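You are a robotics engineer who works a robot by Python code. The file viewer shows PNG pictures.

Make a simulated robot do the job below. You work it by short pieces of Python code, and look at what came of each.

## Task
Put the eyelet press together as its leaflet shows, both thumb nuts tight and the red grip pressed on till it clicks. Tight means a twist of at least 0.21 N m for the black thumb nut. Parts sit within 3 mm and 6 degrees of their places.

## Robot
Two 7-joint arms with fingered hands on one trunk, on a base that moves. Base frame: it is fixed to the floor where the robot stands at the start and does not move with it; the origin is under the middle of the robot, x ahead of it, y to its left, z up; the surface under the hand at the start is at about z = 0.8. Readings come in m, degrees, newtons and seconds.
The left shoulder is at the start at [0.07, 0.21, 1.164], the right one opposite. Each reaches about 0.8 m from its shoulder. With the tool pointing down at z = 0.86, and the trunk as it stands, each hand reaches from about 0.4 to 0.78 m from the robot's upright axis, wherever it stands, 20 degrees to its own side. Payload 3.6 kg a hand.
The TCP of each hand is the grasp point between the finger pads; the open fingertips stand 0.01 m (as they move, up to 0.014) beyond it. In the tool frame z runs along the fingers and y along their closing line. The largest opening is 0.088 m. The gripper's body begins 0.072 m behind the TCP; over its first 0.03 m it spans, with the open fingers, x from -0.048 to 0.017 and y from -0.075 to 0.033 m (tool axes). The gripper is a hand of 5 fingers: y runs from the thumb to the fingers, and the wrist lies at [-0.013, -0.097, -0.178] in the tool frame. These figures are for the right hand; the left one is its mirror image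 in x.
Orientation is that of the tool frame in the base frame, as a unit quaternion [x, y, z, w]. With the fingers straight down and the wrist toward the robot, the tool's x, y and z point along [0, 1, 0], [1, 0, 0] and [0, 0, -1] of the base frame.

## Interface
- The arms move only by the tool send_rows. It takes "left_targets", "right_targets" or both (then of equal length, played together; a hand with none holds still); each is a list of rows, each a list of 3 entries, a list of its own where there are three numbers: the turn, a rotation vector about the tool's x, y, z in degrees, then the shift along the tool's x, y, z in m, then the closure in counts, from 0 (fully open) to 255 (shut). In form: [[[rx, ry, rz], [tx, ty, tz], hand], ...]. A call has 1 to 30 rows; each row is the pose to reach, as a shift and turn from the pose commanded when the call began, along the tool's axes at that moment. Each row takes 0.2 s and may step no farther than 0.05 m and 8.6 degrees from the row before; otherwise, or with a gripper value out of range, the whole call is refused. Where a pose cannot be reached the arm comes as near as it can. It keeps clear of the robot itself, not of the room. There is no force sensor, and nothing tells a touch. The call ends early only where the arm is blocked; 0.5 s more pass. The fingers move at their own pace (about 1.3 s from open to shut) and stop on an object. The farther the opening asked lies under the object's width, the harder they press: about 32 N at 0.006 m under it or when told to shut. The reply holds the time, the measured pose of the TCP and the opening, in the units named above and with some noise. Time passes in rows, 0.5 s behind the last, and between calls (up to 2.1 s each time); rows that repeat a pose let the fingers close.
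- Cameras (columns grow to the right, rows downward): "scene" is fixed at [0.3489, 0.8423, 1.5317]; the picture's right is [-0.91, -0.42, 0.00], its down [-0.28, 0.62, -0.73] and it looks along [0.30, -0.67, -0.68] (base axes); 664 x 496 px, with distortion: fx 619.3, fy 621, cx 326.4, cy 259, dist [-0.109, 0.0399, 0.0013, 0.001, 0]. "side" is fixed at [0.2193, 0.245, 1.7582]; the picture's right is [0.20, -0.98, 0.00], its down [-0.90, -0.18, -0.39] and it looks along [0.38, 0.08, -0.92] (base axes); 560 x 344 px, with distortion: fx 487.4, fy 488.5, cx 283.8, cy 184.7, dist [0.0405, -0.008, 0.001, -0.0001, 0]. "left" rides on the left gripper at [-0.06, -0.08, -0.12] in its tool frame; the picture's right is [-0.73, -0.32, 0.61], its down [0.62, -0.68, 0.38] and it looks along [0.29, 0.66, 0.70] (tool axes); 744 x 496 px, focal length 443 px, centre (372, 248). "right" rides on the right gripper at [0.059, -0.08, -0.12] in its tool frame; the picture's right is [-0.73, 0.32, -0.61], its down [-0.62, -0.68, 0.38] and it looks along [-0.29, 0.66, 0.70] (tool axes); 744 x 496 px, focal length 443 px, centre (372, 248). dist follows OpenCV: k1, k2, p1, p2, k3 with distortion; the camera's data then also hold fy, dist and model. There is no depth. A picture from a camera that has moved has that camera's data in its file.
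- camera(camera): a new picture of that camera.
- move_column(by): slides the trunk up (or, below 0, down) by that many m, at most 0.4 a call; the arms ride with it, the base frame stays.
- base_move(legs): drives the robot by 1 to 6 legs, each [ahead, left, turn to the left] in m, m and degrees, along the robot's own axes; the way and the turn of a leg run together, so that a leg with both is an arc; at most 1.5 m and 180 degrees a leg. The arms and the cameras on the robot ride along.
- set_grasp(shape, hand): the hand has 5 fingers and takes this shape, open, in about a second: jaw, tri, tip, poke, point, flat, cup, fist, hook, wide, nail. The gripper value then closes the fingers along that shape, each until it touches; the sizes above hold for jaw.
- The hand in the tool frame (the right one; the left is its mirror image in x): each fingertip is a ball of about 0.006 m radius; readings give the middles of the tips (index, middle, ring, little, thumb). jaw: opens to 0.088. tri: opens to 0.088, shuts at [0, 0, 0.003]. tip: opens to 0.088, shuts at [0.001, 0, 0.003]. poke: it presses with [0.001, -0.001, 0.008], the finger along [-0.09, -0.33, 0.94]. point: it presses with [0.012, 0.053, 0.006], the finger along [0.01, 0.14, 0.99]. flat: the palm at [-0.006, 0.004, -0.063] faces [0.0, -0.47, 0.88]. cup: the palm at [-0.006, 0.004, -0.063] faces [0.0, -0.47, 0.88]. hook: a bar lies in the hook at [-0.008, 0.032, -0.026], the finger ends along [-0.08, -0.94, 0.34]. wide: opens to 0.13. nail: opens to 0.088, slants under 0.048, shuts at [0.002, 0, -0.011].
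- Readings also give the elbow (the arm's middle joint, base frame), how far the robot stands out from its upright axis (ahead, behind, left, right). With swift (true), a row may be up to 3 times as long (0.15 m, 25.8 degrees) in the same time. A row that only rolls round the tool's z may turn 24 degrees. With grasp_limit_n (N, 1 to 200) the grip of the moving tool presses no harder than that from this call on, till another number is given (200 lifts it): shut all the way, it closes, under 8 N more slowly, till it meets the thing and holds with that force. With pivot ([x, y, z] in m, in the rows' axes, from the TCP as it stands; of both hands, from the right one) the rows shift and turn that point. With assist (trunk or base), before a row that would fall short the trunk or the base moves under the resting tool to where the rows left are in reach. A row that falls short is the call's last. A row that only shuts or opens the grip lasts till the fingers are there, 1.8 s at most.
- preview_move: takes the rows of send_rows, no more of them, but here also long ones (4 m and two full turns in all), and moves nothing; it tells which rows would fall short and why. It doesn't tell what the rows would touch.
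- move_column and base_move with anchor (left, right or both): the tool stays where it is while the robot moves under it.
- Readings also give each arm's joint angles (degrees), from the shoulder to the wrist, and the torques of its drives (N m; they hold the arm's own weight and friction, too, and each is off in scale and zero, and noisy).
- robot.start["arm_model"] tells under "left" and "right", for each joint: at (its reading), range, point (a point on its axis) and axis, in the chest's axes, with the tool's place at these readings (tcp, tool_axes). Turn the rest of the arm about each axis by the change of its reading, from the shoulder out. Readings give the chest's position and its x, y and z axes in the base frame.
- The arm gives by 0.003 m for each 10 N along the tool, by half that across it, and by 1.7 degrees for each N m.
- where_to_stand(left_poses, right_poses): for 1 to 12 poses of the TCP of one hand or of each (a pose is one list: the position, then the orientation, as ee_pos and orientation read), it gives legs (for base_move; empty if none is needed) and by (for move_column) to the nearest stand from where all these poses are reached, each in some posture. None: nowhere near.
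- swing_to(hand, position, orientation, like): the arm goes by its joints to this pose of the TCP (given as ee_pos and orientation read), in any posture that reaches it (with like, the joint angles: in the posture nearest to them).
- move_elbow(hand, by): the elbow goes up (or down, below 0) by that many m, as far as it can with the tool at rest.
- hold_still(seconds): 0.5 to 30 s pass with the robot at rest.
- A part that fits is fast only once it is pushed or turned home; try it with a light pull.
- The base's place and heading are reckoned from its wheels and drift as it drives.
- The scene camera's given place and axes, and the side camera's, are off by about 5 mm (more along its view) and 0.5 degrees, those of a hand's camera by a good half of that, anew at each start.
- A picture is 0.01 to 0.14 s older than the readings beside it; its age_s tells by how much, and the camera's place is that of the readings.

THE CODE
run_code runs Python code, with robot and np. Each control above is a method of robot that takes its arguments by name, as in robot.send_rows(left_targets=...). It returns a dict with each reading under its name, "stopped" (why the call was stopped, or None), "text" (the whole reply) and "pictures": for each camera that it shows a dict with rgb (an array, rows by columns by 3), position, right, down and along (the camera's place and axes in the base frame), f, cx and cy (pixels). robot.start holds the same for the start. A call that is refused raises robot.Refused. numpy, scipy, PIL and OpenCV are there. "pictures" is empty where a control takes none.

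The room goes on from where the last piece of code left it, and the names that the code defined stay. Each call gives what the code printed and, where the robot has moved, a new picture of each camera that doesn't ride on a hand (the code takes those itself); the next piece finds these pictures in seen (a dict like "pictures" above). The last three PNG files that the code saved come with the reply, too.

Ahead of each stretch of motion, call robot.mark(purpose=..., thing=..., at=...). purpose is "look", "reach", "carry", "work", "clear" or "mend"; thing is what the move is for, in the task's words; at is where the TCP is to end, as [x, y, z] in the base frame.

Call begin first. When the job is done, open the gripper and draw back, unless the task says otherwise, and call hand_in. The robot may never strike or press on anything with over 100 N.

Request:
begin()

```text
The code runs in /workdir/runs/start0.
clock: 0.0
left_ee_pos: [0.3691, 0.4329, 1.1258]
left_orientation: [0.707, 0.707, -0.001, 0.001]
left_gripper_width: 0.0877
left_shape: jaw
left_fingertips: [[-0.0046, 0.0491, 0.0024], [0.0092, 0.0491, 0.0031], [0.0233, 0.0498, 0.0], [0.0364, 0.0473, -0.0161], [-0.0008, -0.0494, 0.0015]]
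left_joint angles: [41.8, 125.4, -33.1, 122.7, 111.3, -51.2, 12.9]
left_joint torques: [2.04, 7.95, 5.21, -2.51, -0.07, 0.45, 0.08]
left_elbow: [-0.0242, 0.4697, 1.3005]
right_ee_pos: [0.5736, -0.0184, 1.0471]
right_orientation: [0.708, 0.707, -0.002, 0.0]
right_gripper_width: 0.0875
right_shape: jaw
right_fingertips: [[0.0042, 0.0492, 0.0017], [-0.0097, 0.0496, 0.0028], [-0.0232, 0.0505, 0.0002], [-0.0357, 0.0485, -0.0164], [-0.0002, -0.0502, 0.0007]]
right_joint angles: [99.9, 22.6, -91.5, 95.3, 63.7, -80.9, 75.2]
right_joint torques: [19.59, 0.56, 5.89, -0.33, -0.4, 0.12, -0.02]
right_elbow: [0.36, -0.3013, 1.2129]
trunk travel left (down, up): [-0.7, 0.24]
robot x, y, heading: [-0.0023, 0.0001, -0.1]
stands out: [0.637, 0.267, 0.54, 0.359]
chest position: [0.0026, 0.0019, 1.1636]
chest axes: [[1.0, 0.0, -0.0021], [0.0, 1.0, -0.0013], [0.0021, 0.0013, 1.0]]
at 0 s; pictures: scene, side
```

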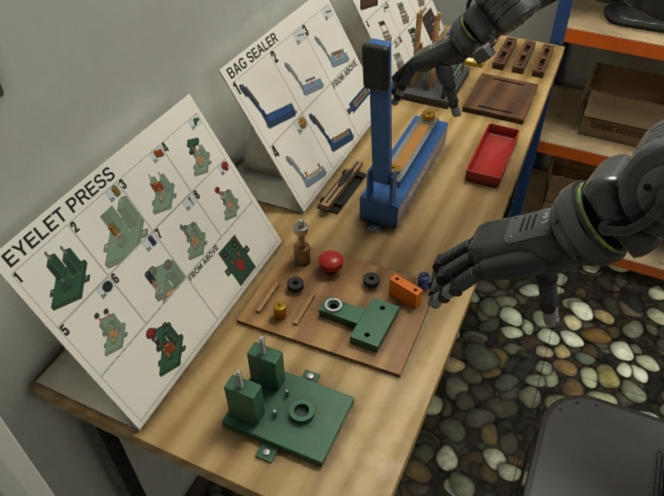

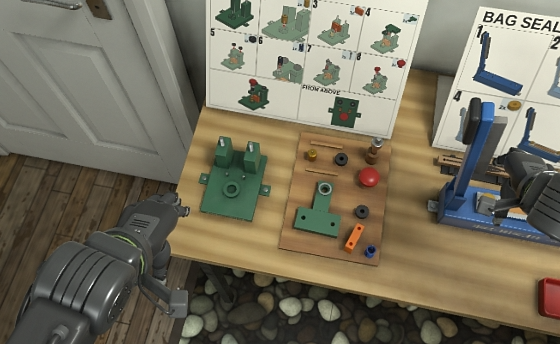

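```python
import numpy as np, cv2, json
from PIL import Image
print(robot.start.keys())
print(robot.start['arm_model'])
P=robot.start['pictures']
for k,v in P.items():
    print(k,{a:(b if a!='rgb' else b.shape) for a,b in v.items()})
def save(img,name,scale=1,box=None):
    im=Image.fromarray(np.asarray(img).astype(np.uint8))
    if box: im=im.crop(box)
    if scale!=1: im=im.resize((int(im.width*scale),int(im.height*scale)),Image.LANCZOS)
    im.save(name)
L=robot.camera(camera='left'); R=robot.camera(camera='right')
print(L['text'])
save(L['pictures']['left']['rgb'],'l0.png',1.5)
save(R['pictures']['right']['rgb'],'r0.png',1.5)
save(P['scene']['rgb'],'s0.png',4,(0,80,300,440))
```

```text
dict_keys(['stopped', 'text', 'clock', 'left_ee_pos', 'left_orientation', 'left_gripper_width', 'left_shape', 'left_fingertips', 'left_joint angles', 'left_joint torques', 'left_elbow', 'right_ee_pos', 'right_orientation', 'right_gripper_width', 'right_shape', 'right_fingertips', 'right_joint angles', 'right_joint torques', 'right_elbow', 'trunk travel left (down, up)', 'robot x, y, heading', 'stands out', 'chest position', 'chest axes', 'pictures', 'arm_model'])
{'left': {'at': [41.84, 125.39, -33.14, 122.68, 111.31, -51.16, 12.89], 'range': [[-66.0, 170.0], [-23.0, 147.0], [-147.0, 147.0], [2.0, 144.0], [-164.0, 164.0], [-81.0, 81.0], [-172.0, 172.0]], 'point': [[0.0676, 0.1409, 0.0005], [0.0676, 0.2088, 0.0006], [0.0319, 0.2838, 0.0403], [-0.0244, 0.4679, 0.1397], [0.0723, 0.4767, 0.1501], [0.2671, 0.4423, 0.142], [0.3004, 0.4424, 0.0982]], 'axis': [[0.0, -1.0, -0.0013], [0.7437, -0.0009, 0.6686], [0.3872, -0.8146, -0.4318], [0.0498, 0.4861, -0.8725], [-0.984, 0.1736, 0.0406], [-0.1776, -0.9746, -0.1365], [-0.6048, -0.0014, 0.7964]], 'slides': [False, False, False, False, False,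 False, False], 'tcp': [0.3647, 0.43, -0.0355], 'tool_axes': [[-0.0001, 1.0, 0.0017], [1.0, 0.0001, 0.0037], [0.0037, 0.0017, -1.0]]}, 'right': {'at': [99.87, 22.59, -91.46, 95.26, 63.67, -80.9, 75.15], 'range': [[-66.0, 170.0], [-23.0, 147.0], [-147.0, 147.0], [2.0, 144.0], [-164.0, 164.0], [-81.0, 81.0], [-172.0, 172.0]], 'point': [[0.0676, -0.1438, 0.0001], [0.0676, -0.2118, 0.0], [0.1513, -0.2471, 0.0147], [0.3577, -0.3028, 0.0502], [0.4128, -0.2225, 0.0575], [0.4717, -0.0336, 0.0631], [0.5049, -0.0335, 0.0192]], 'axis': [[0.0, -1.0, -0.0013], [0.1734, 0.0013, -0.9849], [0.9093, -0.3843, 0.1596], [-0.1637, 0.0223, 0.9863], [0.2976, 0.9543, 0.0278], [0.7704, -0.2573, 0.5834], [0.6039, 0.0007, -0.7971]], 'slides': [False, False, False, False, False, False, False], 'tcp': [0.5691, -0.0208, -0.1145], 'tool_axes': [[0.0004, 1.0, 0.0012], [1.0, -0.0004, 0.0026], [0.0026, 0.0012, -1.0]]}}
scene {'position': array([0.3489, 0.8423, 1.5317]), 'right': array([-0.9092, -0.4163,  0.    ]), 'down': array([-0.2839,  0.62  , -0.7314]), 'along': array([ 0.3045, -0.665 , -0.682 ]), 'f': 619.3, 'cx': 326.4, 'cy': 259.0, 'fy': 621.0, 'dist': array([-0.109 ,  0.0399,  0.0013,  0.001 ,  0.    ]), 'model': 'radial', 'age_s': 0.041, 'rgb': (496, 664, 3)}
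right {'position': array([0.4934, 0.0421, 1.1677]), 'right': array([ 0.3249, -0.7256,  0.6066]), 'down': array([-0.6827, -0.6237, -0.3806]), 'along': array([ 0.6545, -0.2905, -0.6981]), 'f': 442.8, 'cx': 372.0, 'cy': 248.0, 'age_s': 0.036, 'rgb': (496, 744, 3)}
left {'position': array([0.29  , 0.3718, 1.245 ]), 'right': array([-0.3229, -0.7261, -0.6071]), 'down': array([-0.6816,  0.6234, -0.3831]), 'along': array([ 0.6567,  0.2901, -0.6961]), 'f': 442.8, 'cx': 372.0, 'cy': 248.0, 'age_s': 0.043, 'rgb': (496, 744, 3)}
side {'position': array([0.2193, 0.245 , 1.7582]), 'right': array([ 0.1994, -0.9799,  0.    ]), 'down': array([-0.9019, -0.1835, -0.3911]), 'along': array([ 0.3832,  0.078 , -0.9204]), 'f': 487.4, 'cx': 283.8, 'cy': 184.7, 'fy': 488.5, 'dist': array([ 0.0405, -0.008 ,  0.001 , -0.0001,  0.    ]), 'model': 'radial', 'age_s': 0.059, 'rgb': (344, 560, 3)}
taken
at 0 s; pictures: l0.png, r0.png, s0.png
```

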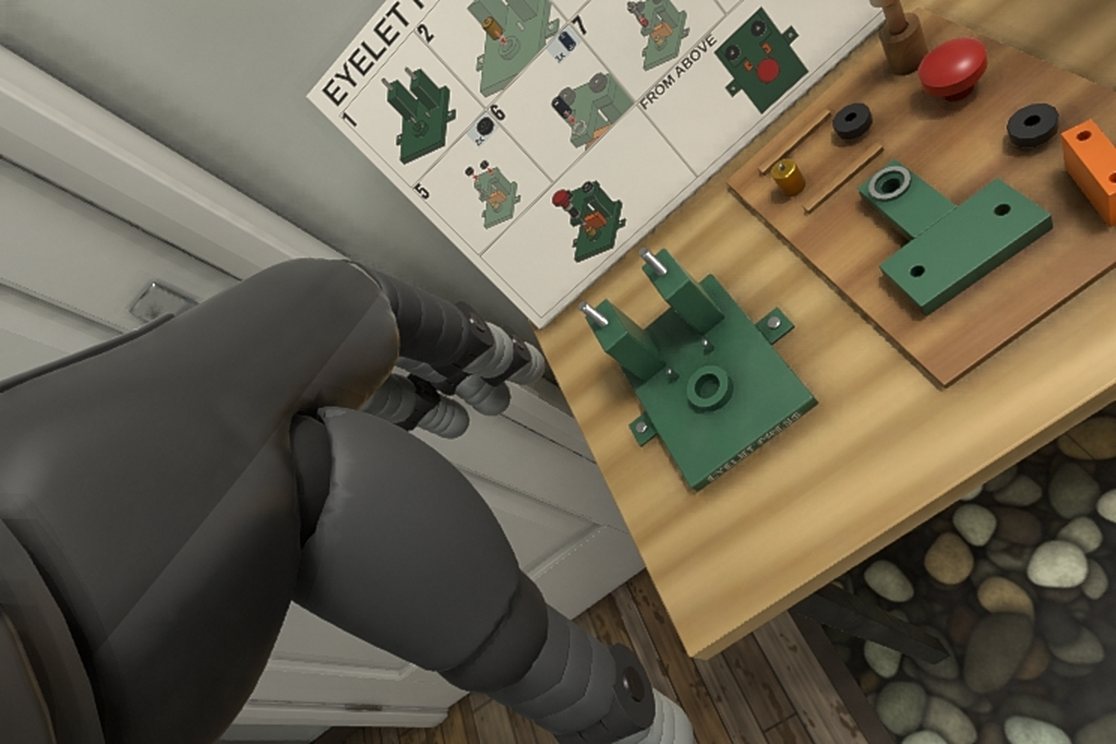

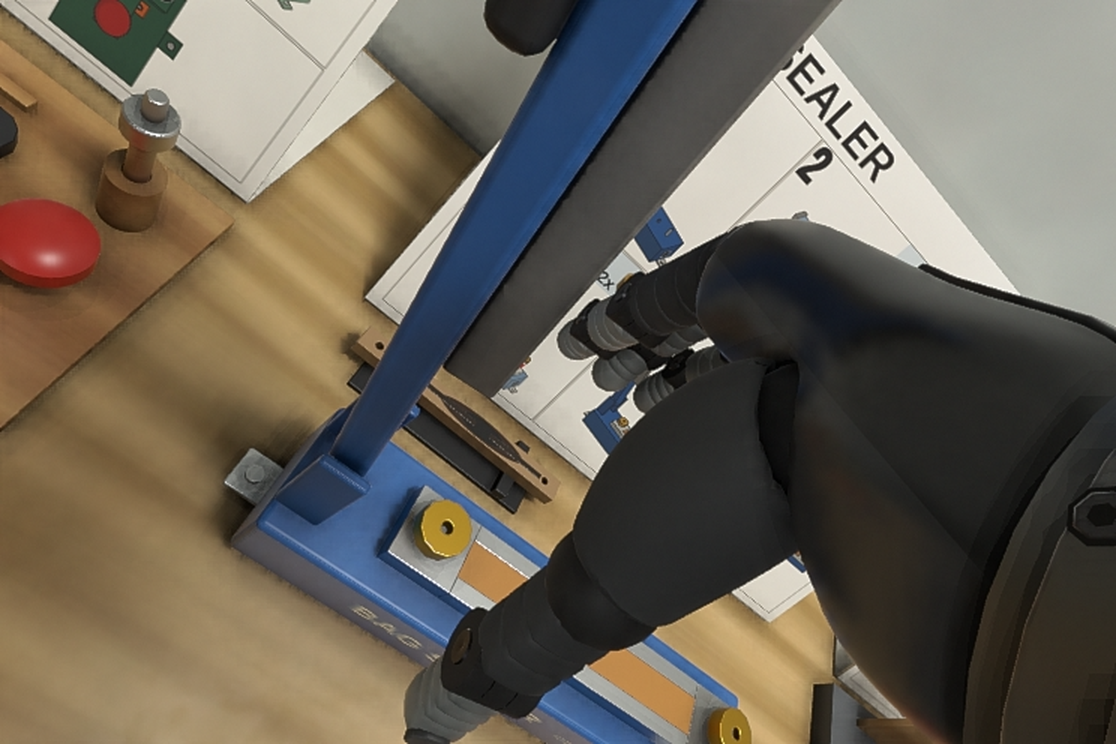

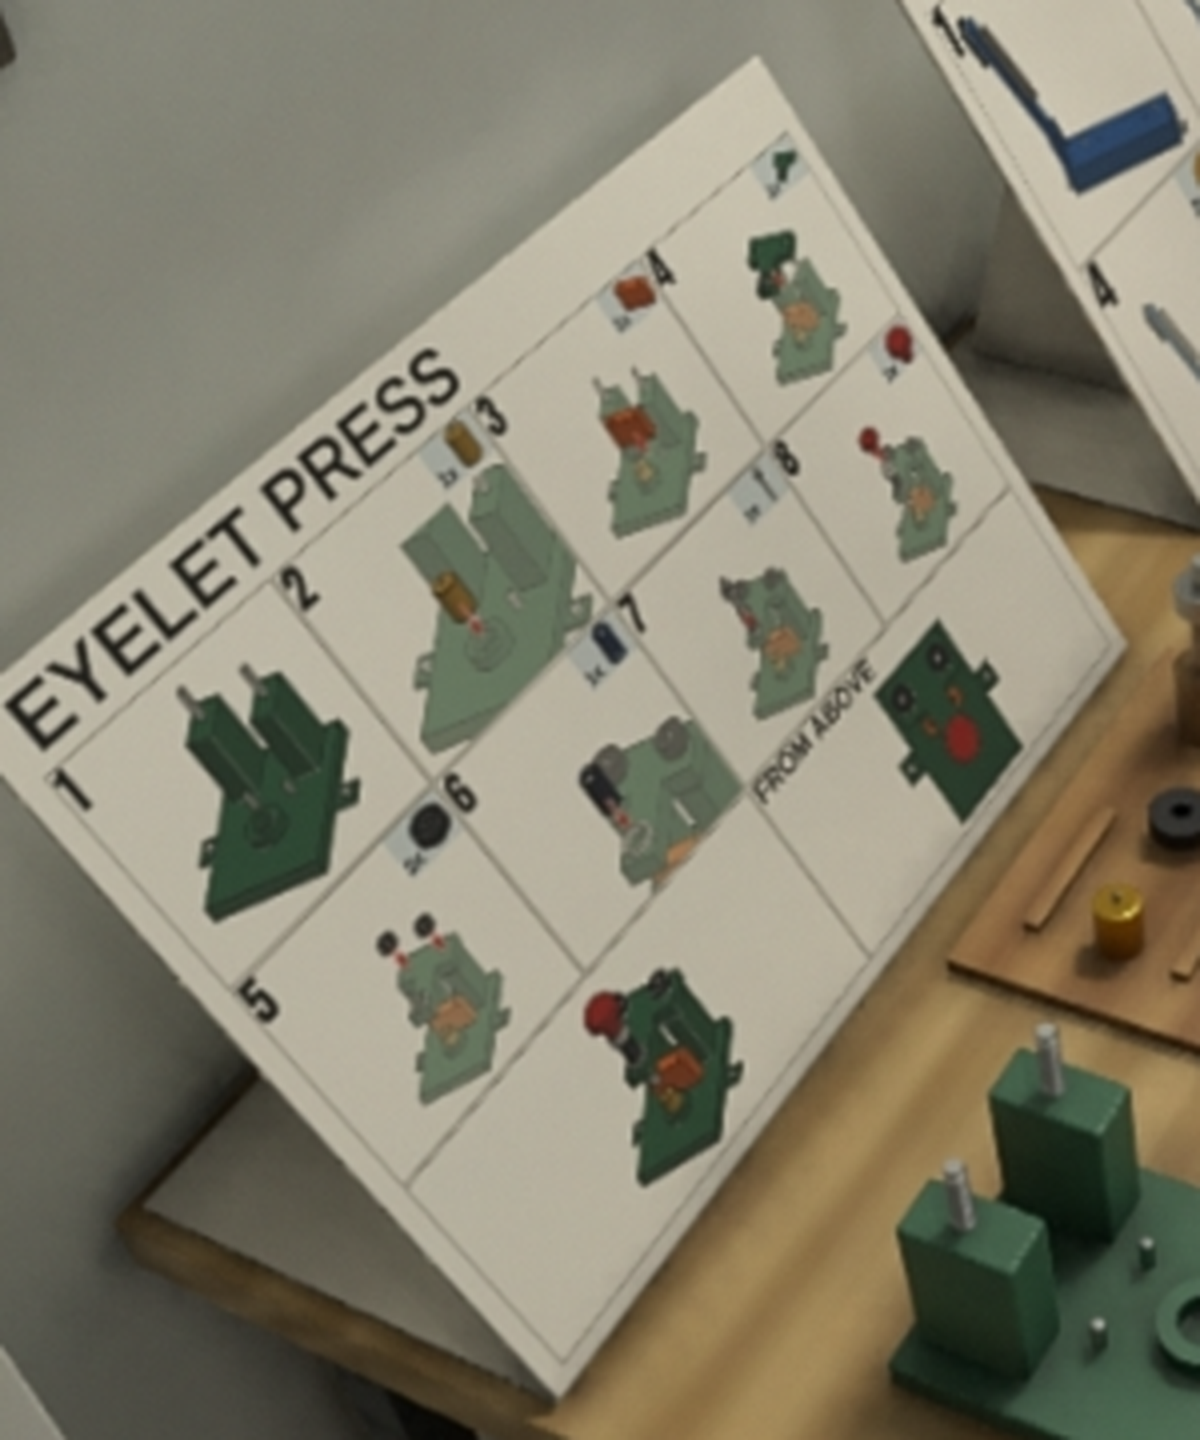

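```python
def grab(cam,n=6):
    ps=[robot.camera(camera=cam)['pictures'][cam] for i in range(n)]
    p=dict(ps[-1]); p['rgb']=np.mean([q['rgb'].astype(float) for q in ps],0)
    for k in ['position','right','down','along']:
        p[k]=np.mean([np.array(q[k]) for q in ps],0)
    return p
S0=grab('scene',10); D0=grab('side',10); L0=grab('left',8); R0=grab('right',8)
save(S0['rgb'],'a.png',5,(210,200,450,480))
save(D0['rgb'],'b.png',6,(180,120,400,280))
save(D0['rgb'],'c.png',6,(200,0,430,140))
print(robot.camera(camera='side')['text'])
```

```text
taken
at 0 s; pictures: a.png, b.png, c.png
```

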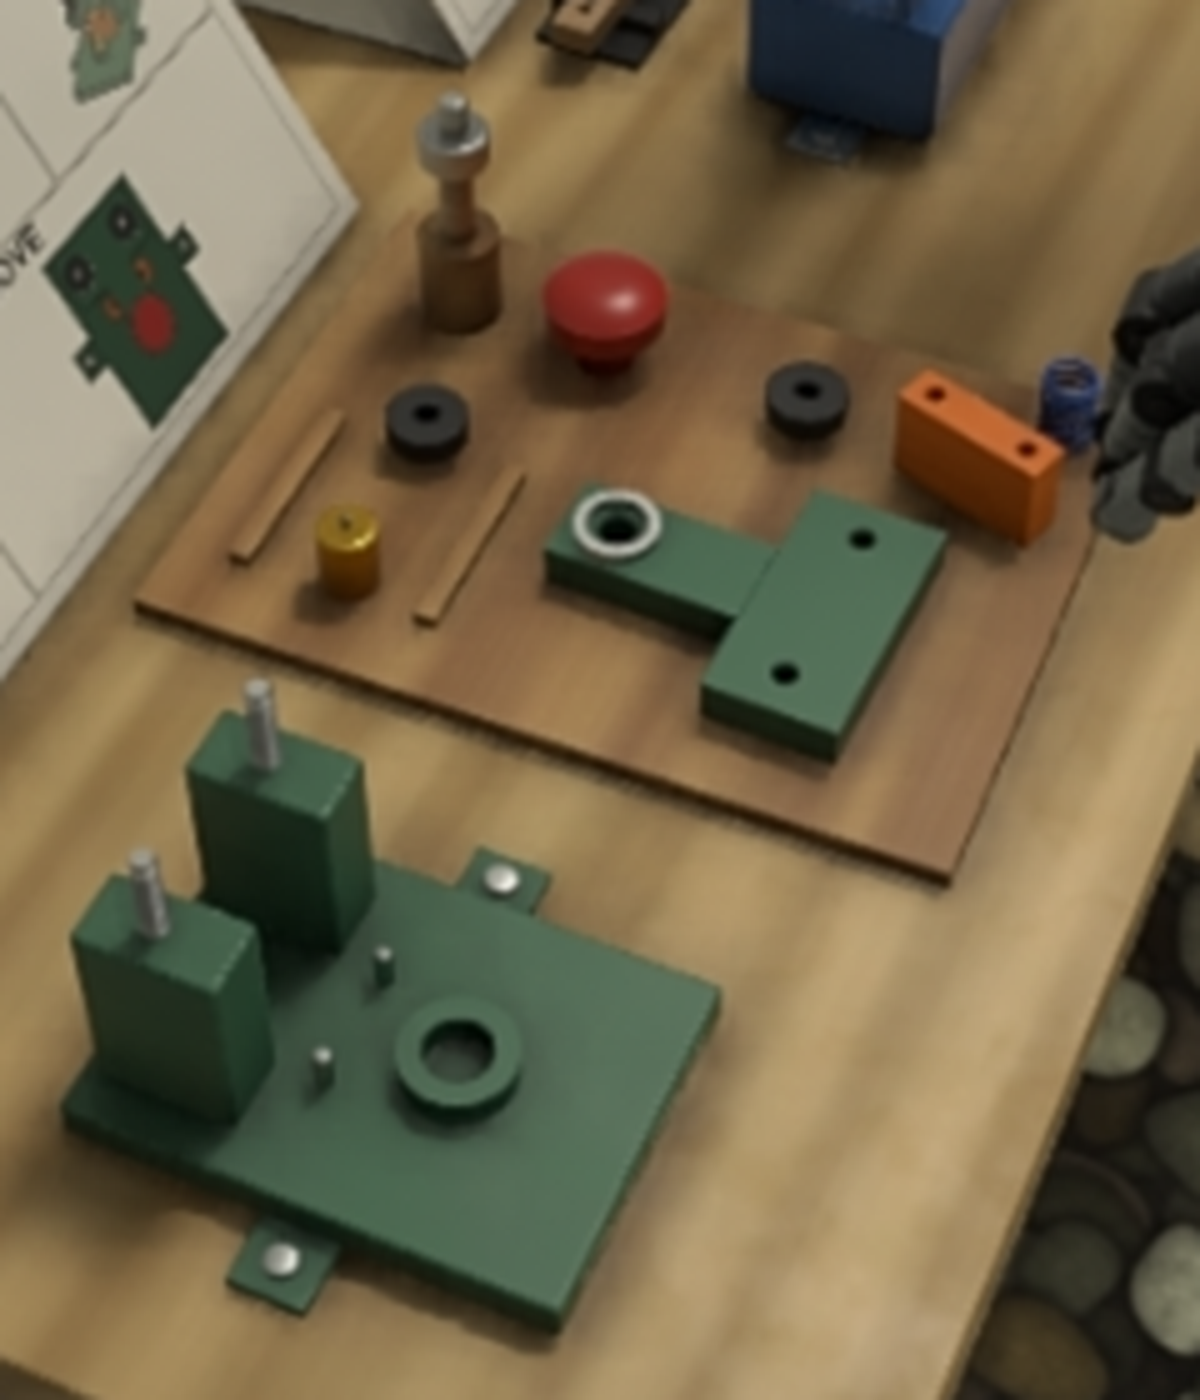

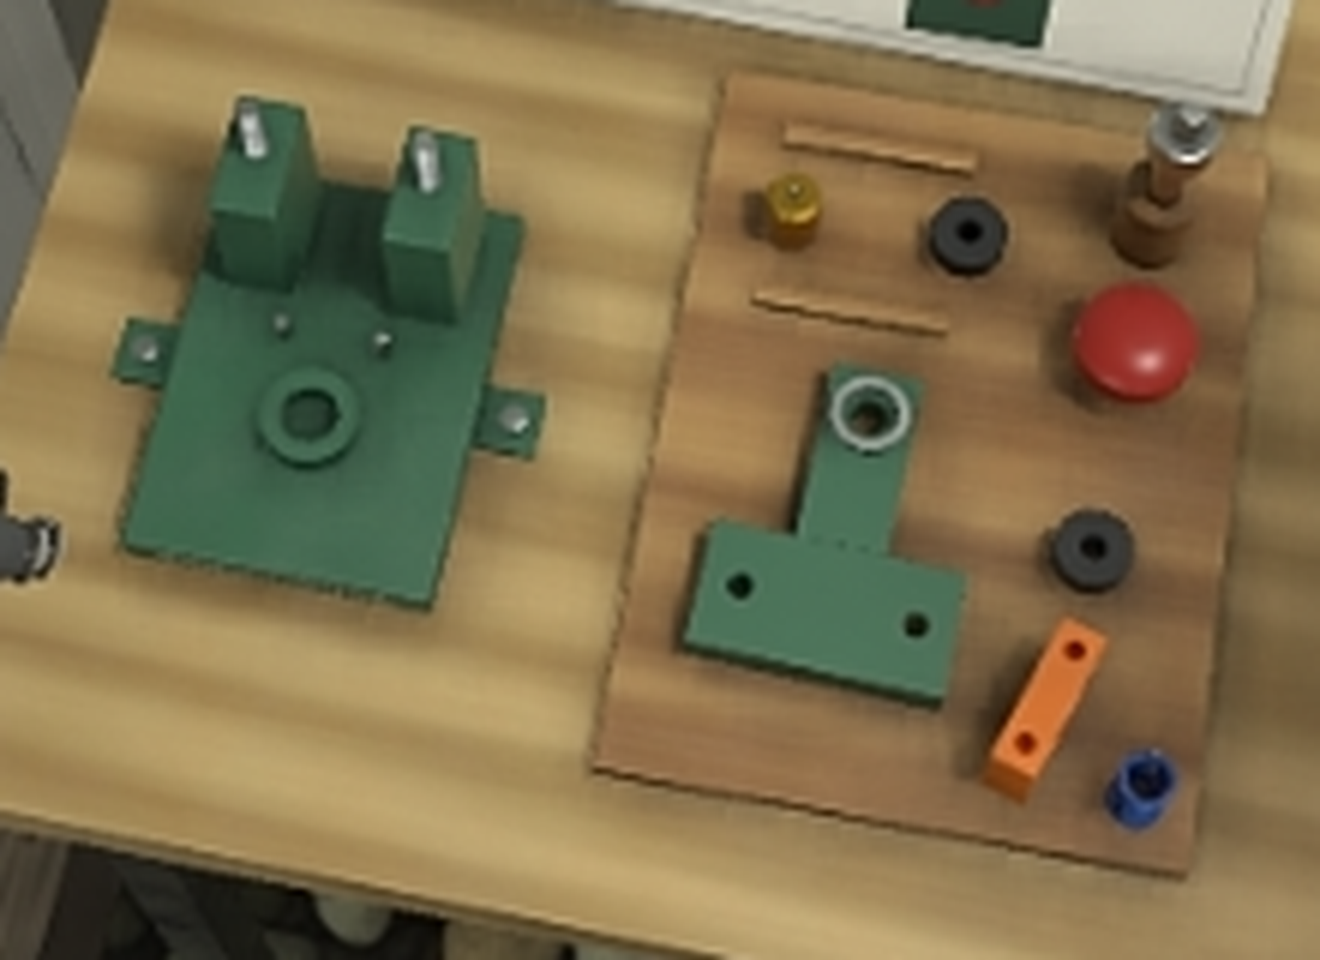

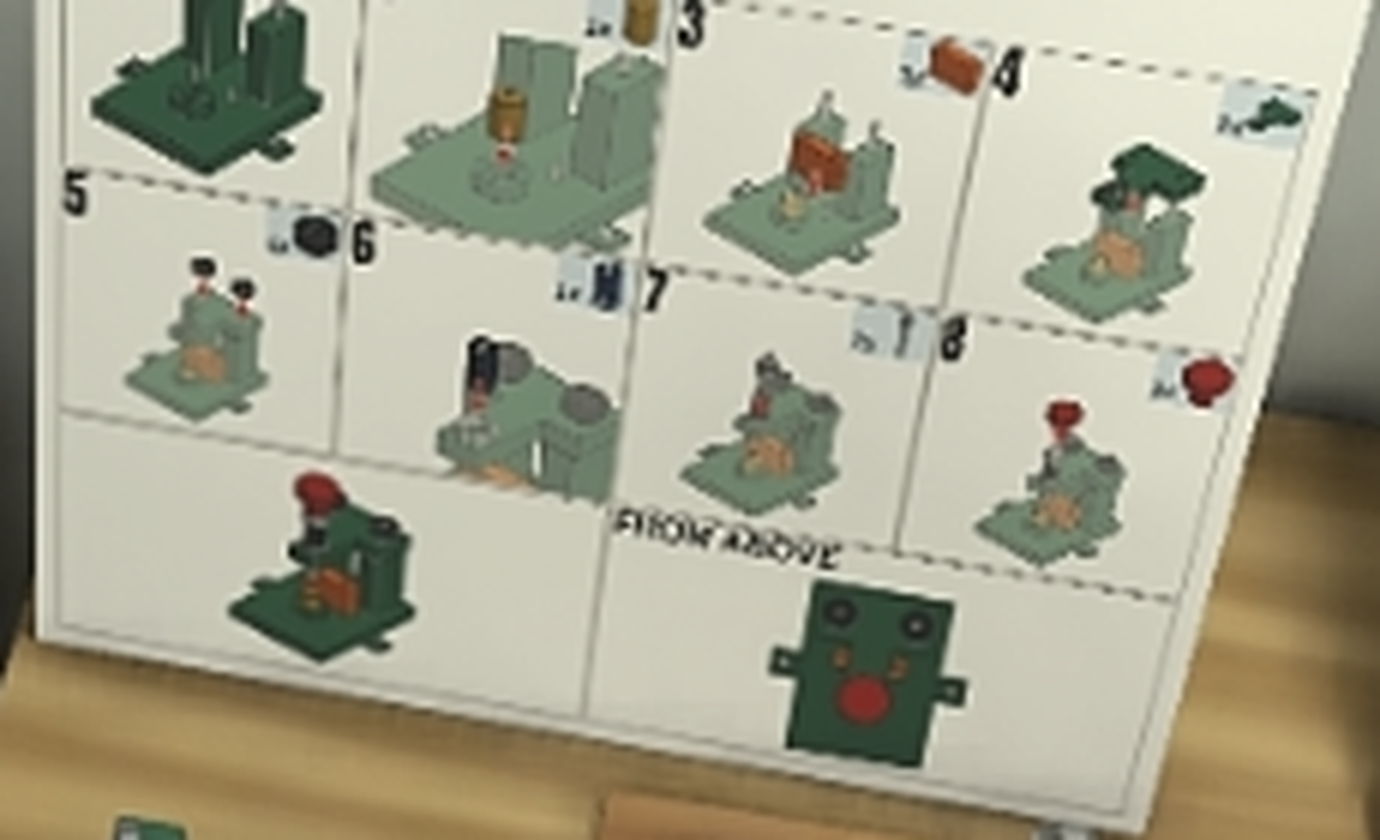

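```python
save(L0['rgb'],'a.png',5,(360,140,580,350))
save(L0['rgb'],'b.png',5,(480,0,744,230))
save(L0['rgb'],'c.png',4.5,(240,0,550,190))
```

```text
at 0 s; pictures: a.png, b.png, c.png
```

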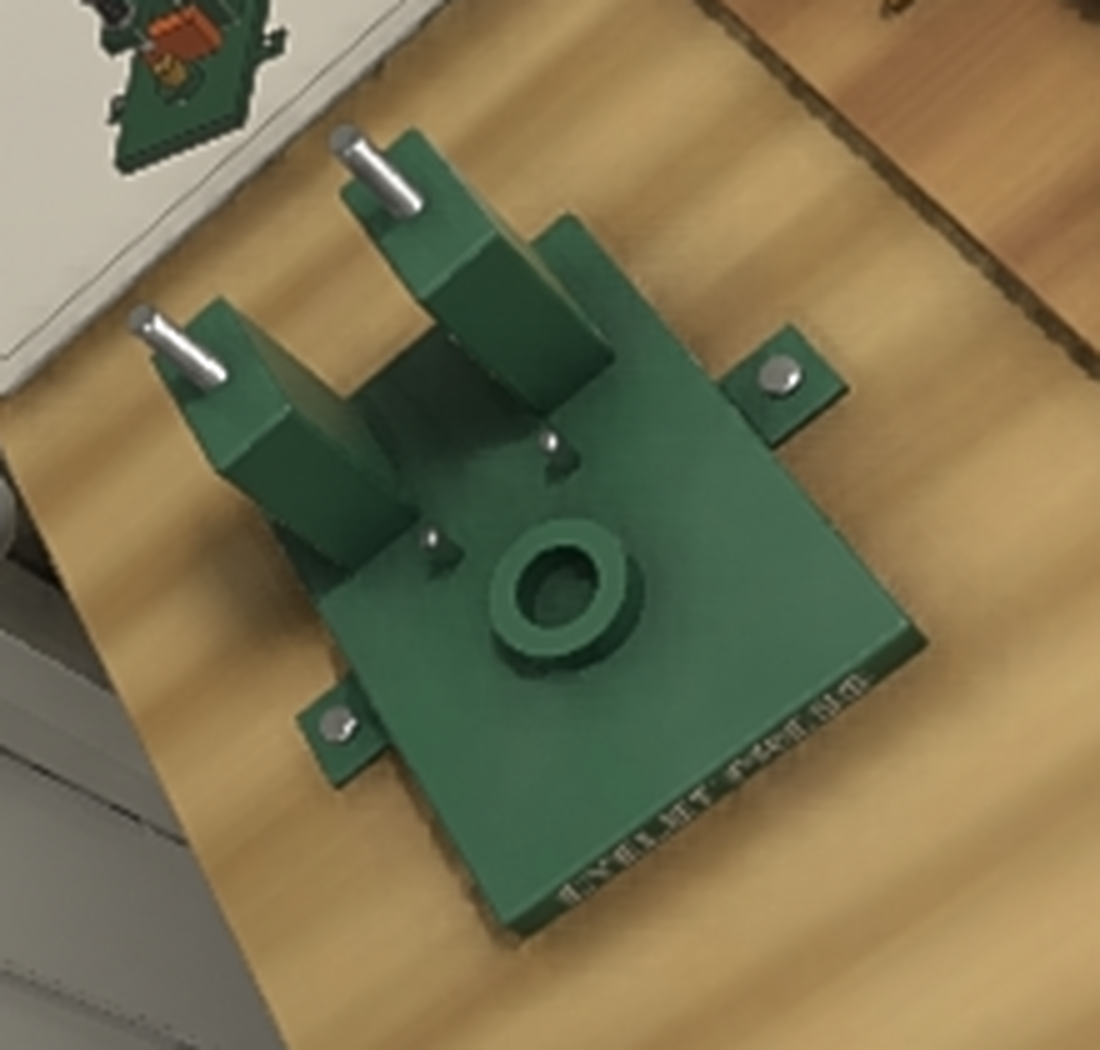

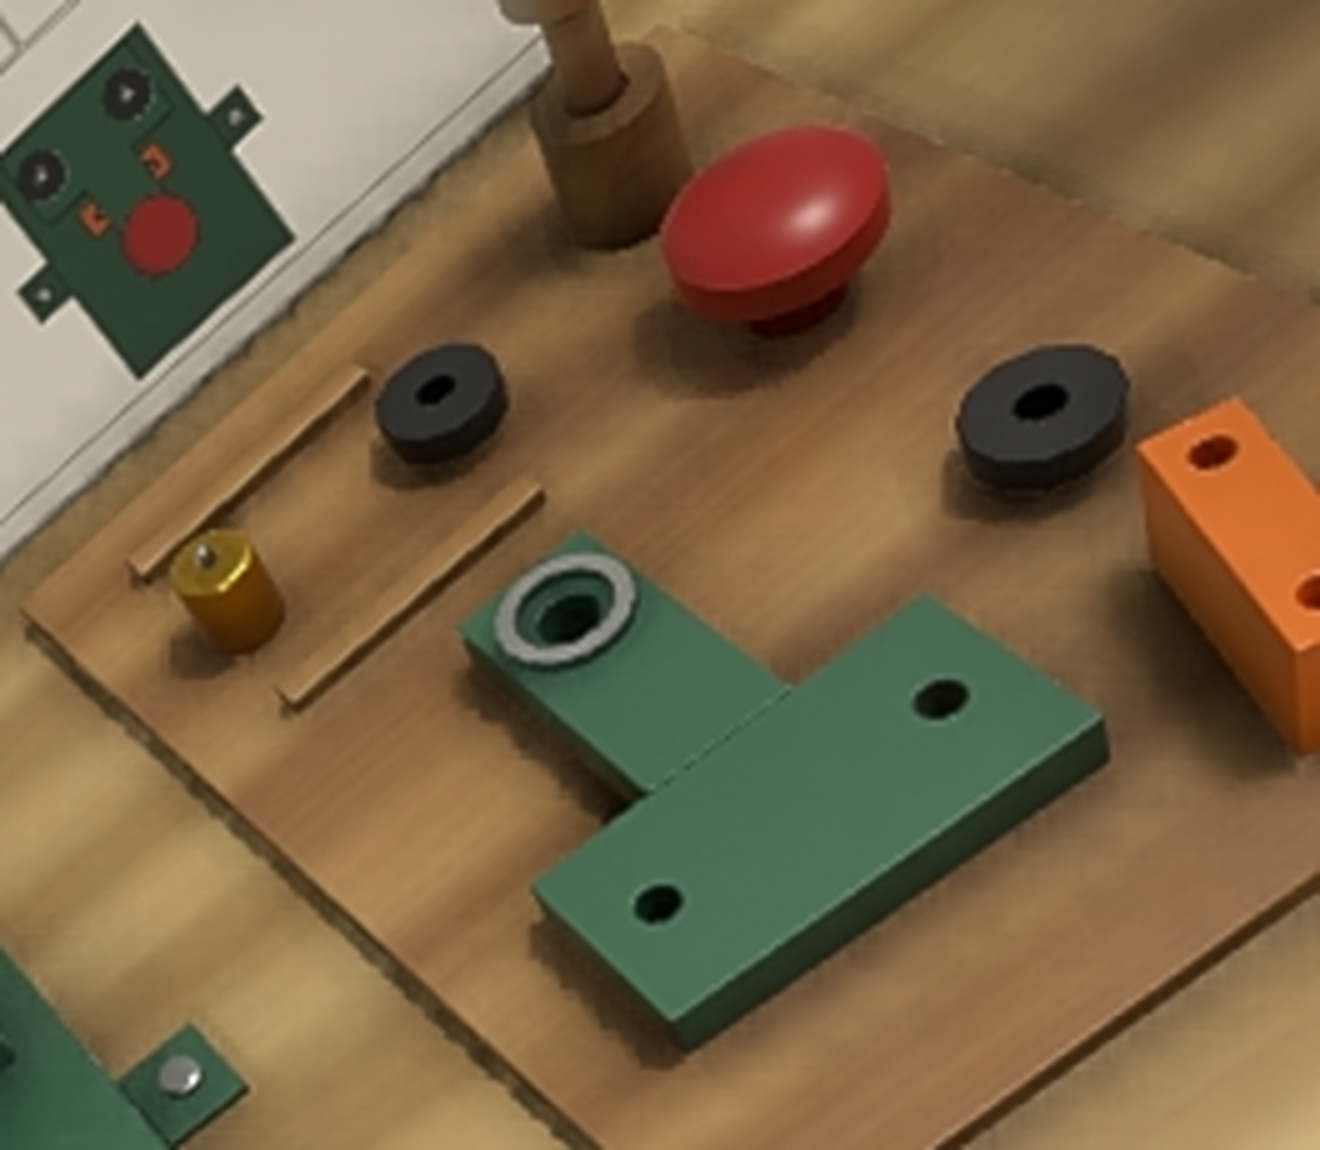

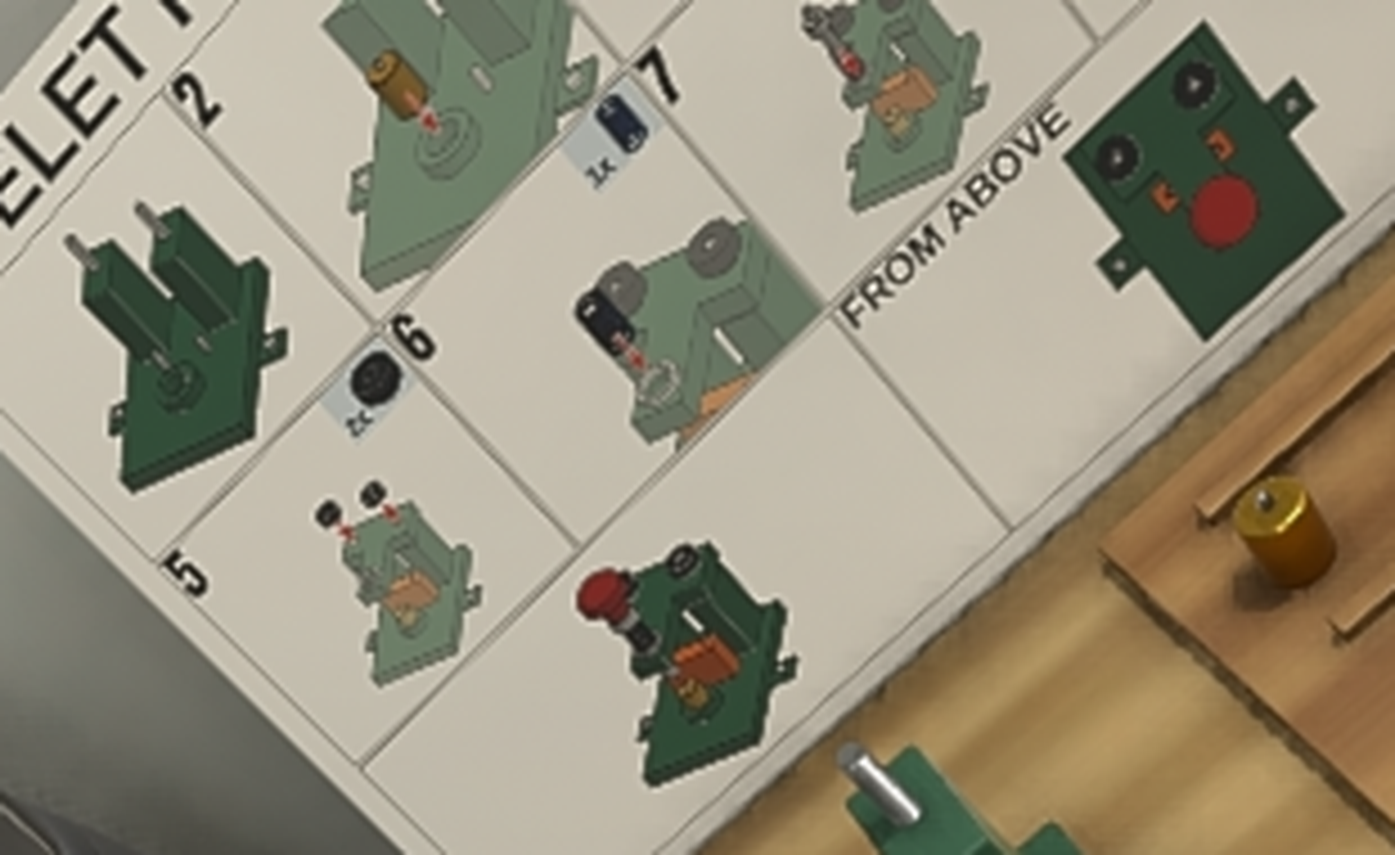

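```python
from scipy.spatial.transform import Rotation as Rot
from scipy.optimize import least_squares
def camR(p): 
    M=np.array([p['right'],p['down'],p['along']],float)
    u,s,vt=np.linalg.svd(M); return u@vt
def proj(p,X):
    X=np.atleast_2d(np.array(X,float))
    c=(X-p['position'])@camR(p).T
    x=c[:,0]/c[:,2]; y=c[:,1]/c[:,2]
    if 'dist' in p:
        k1,k2,p1,p2,k3=p['dist']; r2=x*x+y*y
        d=1+k1*r2+k2*r2*r2+k3*r2**3
        x,y=x*d+2*p1*x*y+p2*(r2+2*x*x), y*d+p1*(r2+2*y*y)+2*p2*x*y
    return np.stack([p['f']*x+p['cx'],p.get('fy',p['f'])*y+p['cy']],1)
def ray(p,uv):
    x=(uv[0]-p['cx'])/p['f']; y=(uv[1]-p['cy'])/p.get('fy',p['f'])
    if 'dist' in p:
        q=cv2.undistortPoints(np.array([[[x,y]]],float),np.eye(3),np.array(p['dist'],float))[0,0]; x,y=q
    d=camR(p).T@np.array([x,y,1.]); return d/np.linalg.norm(d)
def onz(p,uv,z):
    d=ray(p,uv); t=(z-p['position'][2])/d[2]; return p['position']+t*d
def tri(obs):
    A=np.zeros((3,3));b=np.zeros(3)
    for p,uv in obs:
        d=ray(p,uv); M=np.eye(3)-np.outer(d,d); A+=M;b+=M@p['position']
    X=np.linalg.solve(A,b)
    return X,[np.round(proj(p,X)[0]-uv,1) for p,uv in obs]
sc=lambda x,y:('S0',np.array([210+x/5,200+y/5]))
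sd=lambda x,y:('D0',np.array([180+x/6,120+y/6]))
la=lambda x,y:('L0',np.array([360+x/5,140+y/5]))
lb=lambda x,y:('L0',np.array([480+x/5,y/5]))
rr=lambda x,y:('R0',np.array([x/1.5,y/1.5]))
OB={
'studLt':[sc(143,858),sd(247,107),la(141,318)],
'studRt':[sc(258,688),sd(424,139),la(344,138)],
'studLb':[sc(155,932),sd(257,150),la(216,377)],
'studRb':[sc(267,763),sd(431,185),la(411,207)],
'pinL':[sc(322,1053),sd(283,320),la(429,538)],
'pinR':[sc(383,953),sd(382,338),la(549,440)],
'ring':[sc(458,1050),sd(310,413),la(558,587)],
'scrL':[sc(282,1260),sd(146,349),la(338,724)],
'scrR':[sc(501,879),sd(514,419),la(780,374)],
'bFL':[sc(560,1305),sd(124,540),la(508,918)],
'bFR':[sc(721,990),sd(432,598),la(910,620)],
'bBR':[sd(525,217),la(570,212)],
'hL':[sc(785,673),sd(740,585),lb(658,903)],
'hR':[sc(862,539),sd(917,625),lb(941,699)],
'hring':[sc(617,522),sd(870,413),lb(566,609)],
'hc1':[sc(836,737),sd(684,640),lb(677,1020)],
'hc2':[sc(947,535),sd(943,695),lb(1103,715)],
'hc3':[sc(816,490),sd(966,573),lb(925,592)],
'hc4':[sc(702,682),sd(712,519),lb(532,887)],
'nutA':[sc(427,413),sd(968,231),lb(436,389)],
'nutB':[sc(806,390),sd(1093,547),lb(1041,401)],
'oF':[sc(935,394),sd(1075,650),lb(1213,452)],
'oN':[sc(1027,449),sd(1025,742),lb(1320,592)],
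'die':[sc(346,522),sd(795,190),lb(204,553)],
'trNL':[sc(950,875),sd(592,767),('L0',np.array([945/1.5,383/1.5]))],
'trFL':[sc(137,603),sd(727,72),lb(24,610)],
'trFR':[sd(1268,157),lb(660,27),rr(233,220)],
'plT':[sc(452,102),sd(1190,115),rr(155,97)],
'spr':[sc(1070,375),sd(1148,775)],
'red':[sc(605,297),sd(1136,340),lb(776,208)],
}
CAM={'S0':S0,'D0':D0,'L0':L0,'R0':R0}
np.set_printoptions(precision=4,suppress=True,linewidth=160)
for k,o in OB.items():
    X,e=tri([(CAM[c],uv) for c,uv in o]); print(k,X,e)
```

```text
studLt [0.6442 0.4648 0.9074] [array([-1.6, -0.8]), array([-3.5,  0.8]), array([ 4.5, -4.1])]
studRt [0.6448 0.405  0.9068] [array([-1.8, -0.4]), array([-3.4,  0.7]), array([ 4.9, -4.5])]
studLb [0.6443 0.465  0.8768] [array([-1.7, -1. ]), array([-3.4,  0.8]), array([ 4.4, -3.7])]
studRb [0.6444 0.405  0.8763] [array([-1.6, -0.6]), array([-3.6,  0.3]), array([ 5.5, -4. ])]
pinL [0.6056 0.4523 0.8282] [array([-1.4, -0.7]), array([-3.7,  0.5]), array([ 5., -4.])]
pinR [0.6062 0.4167 0.8273] [array([-1.7, -0.7]), array([-3.5,  0.5]), array([ 5.2, -3.8])]
ring [0.5744 0.4347 0.8252] [array([-1.6, -0.7]), array([-3.4,  0.6]), array([ 4.9, -3.9])]
scrL [0.593  0.5009 0.8088] [array([-1.5, -1.3]), array([-3.5,  0.6]), array([ 4.4, -3.1])]
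scrR [0.5945 0.3678 0.8066] [array([-1.8, -0.4]), array([-3.4,  0.2]), array([ 6. , -3.8])]
bFL [0.5198 0.4866 0.817 ] [array([-1.3, -1. ]), array([-3.2,  0.5]), array([ 4.3, -3.1])]
bFR [0.5217 0.3801 0.813 ] [array([-2.2, -0.8]), array([-3.5,  0.4]), array([ 6.4, -3.5])]
bBR [0.6835 0.3827 0.7927] [array([-2.9, -1.5]), array([ 5.3, -2.1])]
hL [0.5446 0.2775 0.8232] [array([-2.1,  0.3]), array([-3.2,  0. ]), array([ 8. , -4.8])]
hR [0.5439 0.2166 0.8208] [array([-2.4,  0.7]), array([-3.2, -0.2]), array([ 9.9, -5.7])]
hring [0.6141 0.2451 0.8255] [array([-2.2,  0.5]), array([-3.2,  0. ]), array([ 7.7, -5.5])]
hc1 [0.5225 0.2918 0.8212] [array([-2. ,  0.1]), array([-2.9,  0. ]), array([ 7.3, -4. ])]
hc2 [0.521  0.2038 0.8206] [array([-2.7,  0.6]), array([-3.1,  0.1]), array([10.4, -5.7])]
hc3 [0.5649 0.2029 0.821 ] [array([-2.5,  0.5]), array([-3.,  0.]), array([ 9.3, -5.5])]
hc4 [0.5655 0.291  0.8236] [array([-2. ,  0.2]), array([-3.2,  0.2]), array([ 7.1, -4.7])]
nutA [0.6918 0.2229 0.8211] [array([-2.3,  0.2]), array([-3.3,  0.1]), array([ 7.2, -5.2])]
nutB [0.5843 0.1619 0.8193] [array([-2.3,  0.9]), array([-2.9, -0.3]), array([10.1, -6.1])]
oF [0.5404 0.1643 0.8375] [array([-2.5,  1. ]), array([-2.9, -0.3]), array([11.5, -6.7])]
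oN [0.5058 0.1759 0.8381] [array([-2.6,  1.1]), array([-3. , -0.3]), array([12.4, -6.7])]
die [0.6876 0.2859 0.8347] [array([-2.6, -0.5]), array([-3.5,  0.5]), array([ 6.6, -4.6])]
trNL [0.4777 0.3142 0.8074] [array([-1.9, -0.1]), array([-3. , -0.2]), array([ 7.9, -3.2])]
trFL [0.7448 0.3204 0.8055] [array([-2.4, -0.5]), array([-3.4,  0.8]), array([ 5.3, -4.4])]
trFR [0.7577 0.1219 0.799 ] [array([-4.4, -1.3]), array([ 4.7, -4. ]), array([3.8, 3.6])]
plT [0.7085 0.1581 0.9013] [array([-0.2, -2.1]), array([-2.5,  0.1]), array([2.9, 5.4])]
spr [0.5035 0.1293 0.8332] [array([-0.8, -0.5]), array([-0.2,  0.8])]
red [0.6578 0.159  0.8304] [array([-2.4,  0.5]), array([-3. , -0.1]), array([ 8.6, -5.9])]
at 0 s; pictures: none, as the robot has not moved
```

```python
def adj(p,d):
    q=dict(p); R=Rot.from_rotvec(d[3:6]).as_matrix()
    q['position']=p['position']+d[:3]
    for k in ['right','down','along']: q[k]=R@p[k]
    return q
def BA(OB,CAM,sig,fit_f=()):
    cn=list(CAM); pn=list(OB)
    X0=np.array([tri([(CAM[c],uv) for c,uv in OB[k]])[0] for k in pn])
    def un(v):
        C={c:adj(CAM[c],v[7*i:7*i+6]) for i,c in enumerate(cn)}
        for i,c in enumerate(cn):
            if c in fit_f: C[c]['f']=CAM[c]['f']*(1+v[7*i+6])
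        return C,v[7*len(cn):].reshape(-1,3)
    def res(v):
        C,X=un(v); r=[]
        for k,x in zip(pn,X):
            for c,uv in OB[k]: r+=list((proj(C[c],x)[0]-uv)/0.4)
        for i,c in enumerate(cn):
            r+=list(v[7*i:7*i+3]/sig[c][0])+list(v[7*i+3:7*i+6]/np.radians(sig[c][1]))+[v[7*i+6]/0.03]
        return np.array(r)
    s=least_squares(res,np.r_[np.zeros(7*len(cn)),X0.ravel()],loss='soft_l1',x_scale=0.01)
    C,X=un(s.x)
    for i,c in enumerate(cn): print(c,s.x[7*i:7*i+3]*1000,np.degrees(s.x[7*i+3:7*i+6]),s.x[7*i+6])
    for k,x in zip(pn,X): print(k,x,[np.round(proj(C[c],x)[0]-uv,1).tolist() for c,uv in OB[k]])
    return C,dict(zip(pn,X))
C1,X1=BA(OB,CAM,{'S0':(.005,.5),'D0':(.005,.5),'L0':(.003,.3),'R0':(.003,.3)})
```

```text
S0 [-1.4111  2.7374  1.4631] [ 0.3868 -0.482   0.08  ] 1.8915341686691398e-16
D0 [ 2.5906  1.5483 -2.4779] [0.3812 0.0442 0.416 ] 8.155247972370883e-16
L0 [ 0.357  -1.1852  0.9224] [-0.162   0.0648 -0.2011] 1.5867413357585683e-16
R0 [-0.713  -0.296  -0.5996] [-0.0773 -0.0192  0.013 ] -3.319689252363064e-16
studLt [0.6486 0.4693 0.9037] [[-0.0, -0.0], [-0.1, 0.1], [0.0, -0.0]]
studRt [0.6489 0.4091 0.9035] [[-0.0, 0.0], [0.1, 0.2], [-0.1, -0.0]]
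studLb [0.649  0.4697 0.8725] [[-0.1, -0.1], [0.1, 0.1], [-0.0, 0.1]]
studRb [0.6489 0.4094 0.8727] [[0.0, -0.1], [-0.2, -0.4], [0.2, 0.1]]
pinL [0.6103 0.4572 0.8231] [[0.2, 0.3], [-0.3, -0.1], [0.1, -0.4]]
pinR [0.6108 0.4211 0.8223] [[0.0, 0.0], [-0.0, 0.0], [0.0, -0.0]]
ring [0.5789 0.4392 0.8196] [[0.1, 0.2], [-0.0, 0.2], [-0.1, -0.2]]
scrL [0.598  0.5062 0.8027] [[0.0, -0.0], [-0.1, -0.2], [0.1, 0.1]]
scrR [0.599  0.372  0.8018] [[0.0, -0.0], [-0.0, -0.2], [0.1, 0.1]]
bFL [0.5243 0.4915 0.81  ] [[0.2, 0.2], [0.3, -0.0], [-0.2, -0.1]]
bFR [0.5257 0.3843 0.8075] [[-0.4, -0.3], [-0.2, 0.1], [0.1, 0.2]]
bBR [0.6743 0.3851 0.807 ] [[-0.2, -0.1], [0.1, -0.0]]
hL [0.548  0.2813 0.8196] [[0.1, 0.1], [0.0, -0.0], [-0.0, -0.1]]
hR [0.5467 0.221  0.8187] [[-0.0, 0.2], [-0.3, -0.1], [0.1, -0.1]]
hring [0.6173 0.2492 0.8229] [[0.1, 0.3], [-0.0, 0.0], [-0.0, -0.2]]
hc1 [0.5263 0.2948 0.8164] [[0.0, -0.2], [0.7, 0.0], [-0.1, 0.2]]
hc2 [0.5236 0.208  0.8185] [[-0.2, -0.1], [-0.1, 0.3], [0.0, 0.0]]
hc3 [0.5677 0.207  0.819 ] [[-0.1, -0.2], [0.1, 0.2], [-0.1, 0.1]]
hc4 [0.5691 0.2947 0.8197] [[0.1, 0.1], [0.2, 0.1], [-0.1, -0.1]]
nutA [0.695  0.2272 0.8193] [[0.0, -0.0], [0.1, -0.0], [-0.0, 0.0]]
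nutB [0.5867 0.1664 0.8182] [[0.2, 0.1], [0.1, -0.1], [-0.0, -0.0]]
oF [0.5427 0.169  0.8365] [[0.0, 0.2], [-0.1, -0.1], [0.0, -0.1]]
oN [0.5081 0.1806 0.8369] [[-0.1, 0.2], [-0.3, -0.0], [0.1, -0.2]]
die [0.6911 0.2901 0.8325] [[-0.3, -0.5], [-0.2, 0.2], [0.1, 0.1]]
trNL [0.4815 0.3175 0.802 ] [[-0.0, -0.2], [0.5, -0.3], [-0.0, 0.4]]
trFL [0.7489 0.3246 0.8024] [[-0.1, -0.0], [0.1, 0.4], [-0.1, -0.0]]
trFR [0.7555 0.1249 0.8012] [[-0.2, 0.1], [0.0, -0.0], [0.1, -0.0]]
plT [0.7142 0.1636 0.895 ] [[0.0, -0.0], [0.1, -0.2], [-0.1, 0.0]]
spr [0.507  0.1392 0.8328] [[0.1, 0.0], [0.0, -0.1]]
red [0.6602 0.1634 0.8295] [[0.1, -0.1], [0.3, 0.0], [-0.1, 0.1]]
at 0 s; pictures: none, as the robot has not moved
```

```python
AM=robot.start['arm_model']
CH=np.array(robot.start['chest position']); 
def fk(q,hand='left',full=False):
    m=AM[hand]; R=np.eye(3); t=np.zeros(3); pts=[]
    for i in range(7):
        a=np.array(m['axis'][i]); a/=np.linalg.norm(a); p=np.array(m['point'][i])
        pts.append(R@p+t+CH)
        Ri=Rot.from_rotvec(a*np.radians(q[i]-m['at'][i])).as_matrix()
        t=R@(p-Ri@p)+t; R=R@Ri
    T=np.array(m['tool_axes']).T
    if full: return R@np.array(m['tcp'])+t+CH,R@T,np.array(pts)
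    return R@np.array(m['tcp'])+t+CH,R@T
R_DOWN=np.array([[0,1,0],[1,0,0],[0,0,-1.]]).T
def Ryaw(y): return Rot.from_euler('z',y,degrees=True).as_matrix()@R_DOWN
def ik(p,R,q0,hand='left',w=2e-5):
    rg=np.array(AM[hand]['range']); lo=rg[:,0]+2; hi=rg[:,1]-2
    def f(q):
        pp,RR=fk(q,hand); return np.r_[pp-p,0.2*Rot.from_matrix(RR@R.T).as_rotvec(),w*(q-q0)]
    s=least_squares(f,np.clip(q0,lo+.1,hi-.1),bounds=(lo,hi),max_nfev=60)
    return s.x,np.linalg.norm(s.fun[:6])
q0=np.array(robot.start['left_joint angles'])
for name,p in [('head',[0.585,0.25,0.815]),('headP',[0.61,0.44,0.885]),('studL',[0.649,0.47,0.9])]:
    print(name)
    qs,e=ik(np.array(p),Ryaw(0),q0)
    for sgn in (1,-1):
        q=qs
        for y in range(0,200,20):
            q,e=ik(np.array(p),Ryaw(sgn*y),q); print(sgn*y,np.round(q),round(e,4),np.round(fk(q,full=True)[2][3],2))
            if e>0.01: break
```

```text
head
0 [ 45.  47. -57.  93.  36. -60.  45.] 0.0 [0.24 0.42 1.02]
20 [ 44.  42. -56.  93.  25. -74.  65.] 0.0 [0.25 0.4  1.  ]
40 [ 67.  42. -88.  90.  35. -79.  98.] 0.0 [0.3  0.39 1.07]
60 [  86.   32. -116.   83.   55.  -79.  123.] 0.0 [0.34 0.35 1.13]
80 [  92.   22. -129.   72.   75.  -79.  137.] 0.0 [0.36 0.3  1.16]
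100 [  94.   12. -142.   59.   99.  -79.  144.] 0.0 [0.37 0.26 1.16]
120 [  94.   11. -145.   54.  112.  -79.  154.] 0.019 [0.38 0.25 1.16]
0 [ 45.  47. -57.  93.  36. -60.  45.] 0.0 [0.24 0.42 1.02]
-20 [ 47.  50. -58.  89.  54. -50.  16.] 0.0 [0.24 0.43 1.03]
-40 [ 47.  48. -55.  81.  75. -51. -19.] 0.0 [0.25 0.42 1.03]
-60 [ 49.  43. -52.  70.  89. -61. -50.] 0.0 [0.26 0.4  1.02]
-80 [ 54.  37. -52.  56.  95. -74. -76.] 0.0 [0.29 0.38 1.03]
-100 [  72.   31.  -87.   37.  124.  -79. -103.] 0.0001 [0.33 0.34 1.08]
-120 [  85.   23. -135.   34.  162.  -79. -128.] 0.0153 [0.36 0.31 1.12]
headP
0 [ 55.  60. -55.  73.  67. -52.  10.] 0.0 [0.22 0.47 1.08]
20 [ 54.  59. -55.  78.  49. -60.  40.] 0.0 [0.23 0.46 1.07]
40 [ 55.  55. -55.  78.  38. -72.  62.] 0.0 [0.24 0.45 1.07]
60 [ 71.  52. -78.  74.  43. -79.  86.] 0.0 [0.27 0.44 1.1 ]
80 [  91.   44. -113.   64.   63.  -79.  108.] 0.0 [0.31 0.4  1.16]
100 [  96.   31. -136.   49.   89.  -79.  119.] 0.0 [0.34 0.35 1.18]
120 [  97.   27. -145.   42.  105.  -79.  129.] 0.0224 [0.35 0.33 1.17]
0 [ 55.  60. -55.  73.  67. -52.  10.] 0.0 [0.22 0.47 1.08]
-20 [ 55.  57. -50.  63.  84. -56. -25.] 0.0 [0.23 0.46 1.07]
-40 [ 59.  51. -46.  48.  93. -68. -56.] 0.0 [0.26 0.43 1.07]
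-60 [ 78.  38. -86.  13. 129. -79. -93.] 0.0022 [0.32 0.38 1.11]
-80 [  86.   39. -127.   21.  162.  -79. -110.] 0.0261 [0.32 0.39 1.13]
studL
0 [ 65.  53. -59.  54.  74. -53.  -4.] 0.0 [0.26 0.44 1.09]
20 [ 64.  53. -60.  61.  56. -56.  29.] 0.0 [0.26 0.44 1.09]
40 [ 65.  50. -62.  61.  43. -66.  54.] 0.0 [0.27 0.43 1.09]
60 [ 68.  44. -63.  55.  36. -77.  72.] 0.0 [0.3  0.4  1.09]
80 [ 82.  37. -92.  41.  54. -79.  91.] 0.0 [0.33 0.37 1.13]
100 [  84.   20. -123.   11.   86.  -79.   97.] 0.0075 [0.36 0.29 1.12]
120 [  90.   22. -145.   22.  108.  -79.  117.] 0.0354 [0.36 0.31 1.14]
0 [ 65.  53. -59.  54.  74. -53.  -4.] 0.0 [0.26 0.44 1.09]
-20 [ 67.  47. -52.  38.  87. -60. -41.] 0.0 [0.29 0.42 1.09]
-40 [ 76.  37. -53.  11.  95. -70. -75.] 0.0112 [0.33 0.38 1.12]
at 0 s; pictures: none, as the robot has not moved
```

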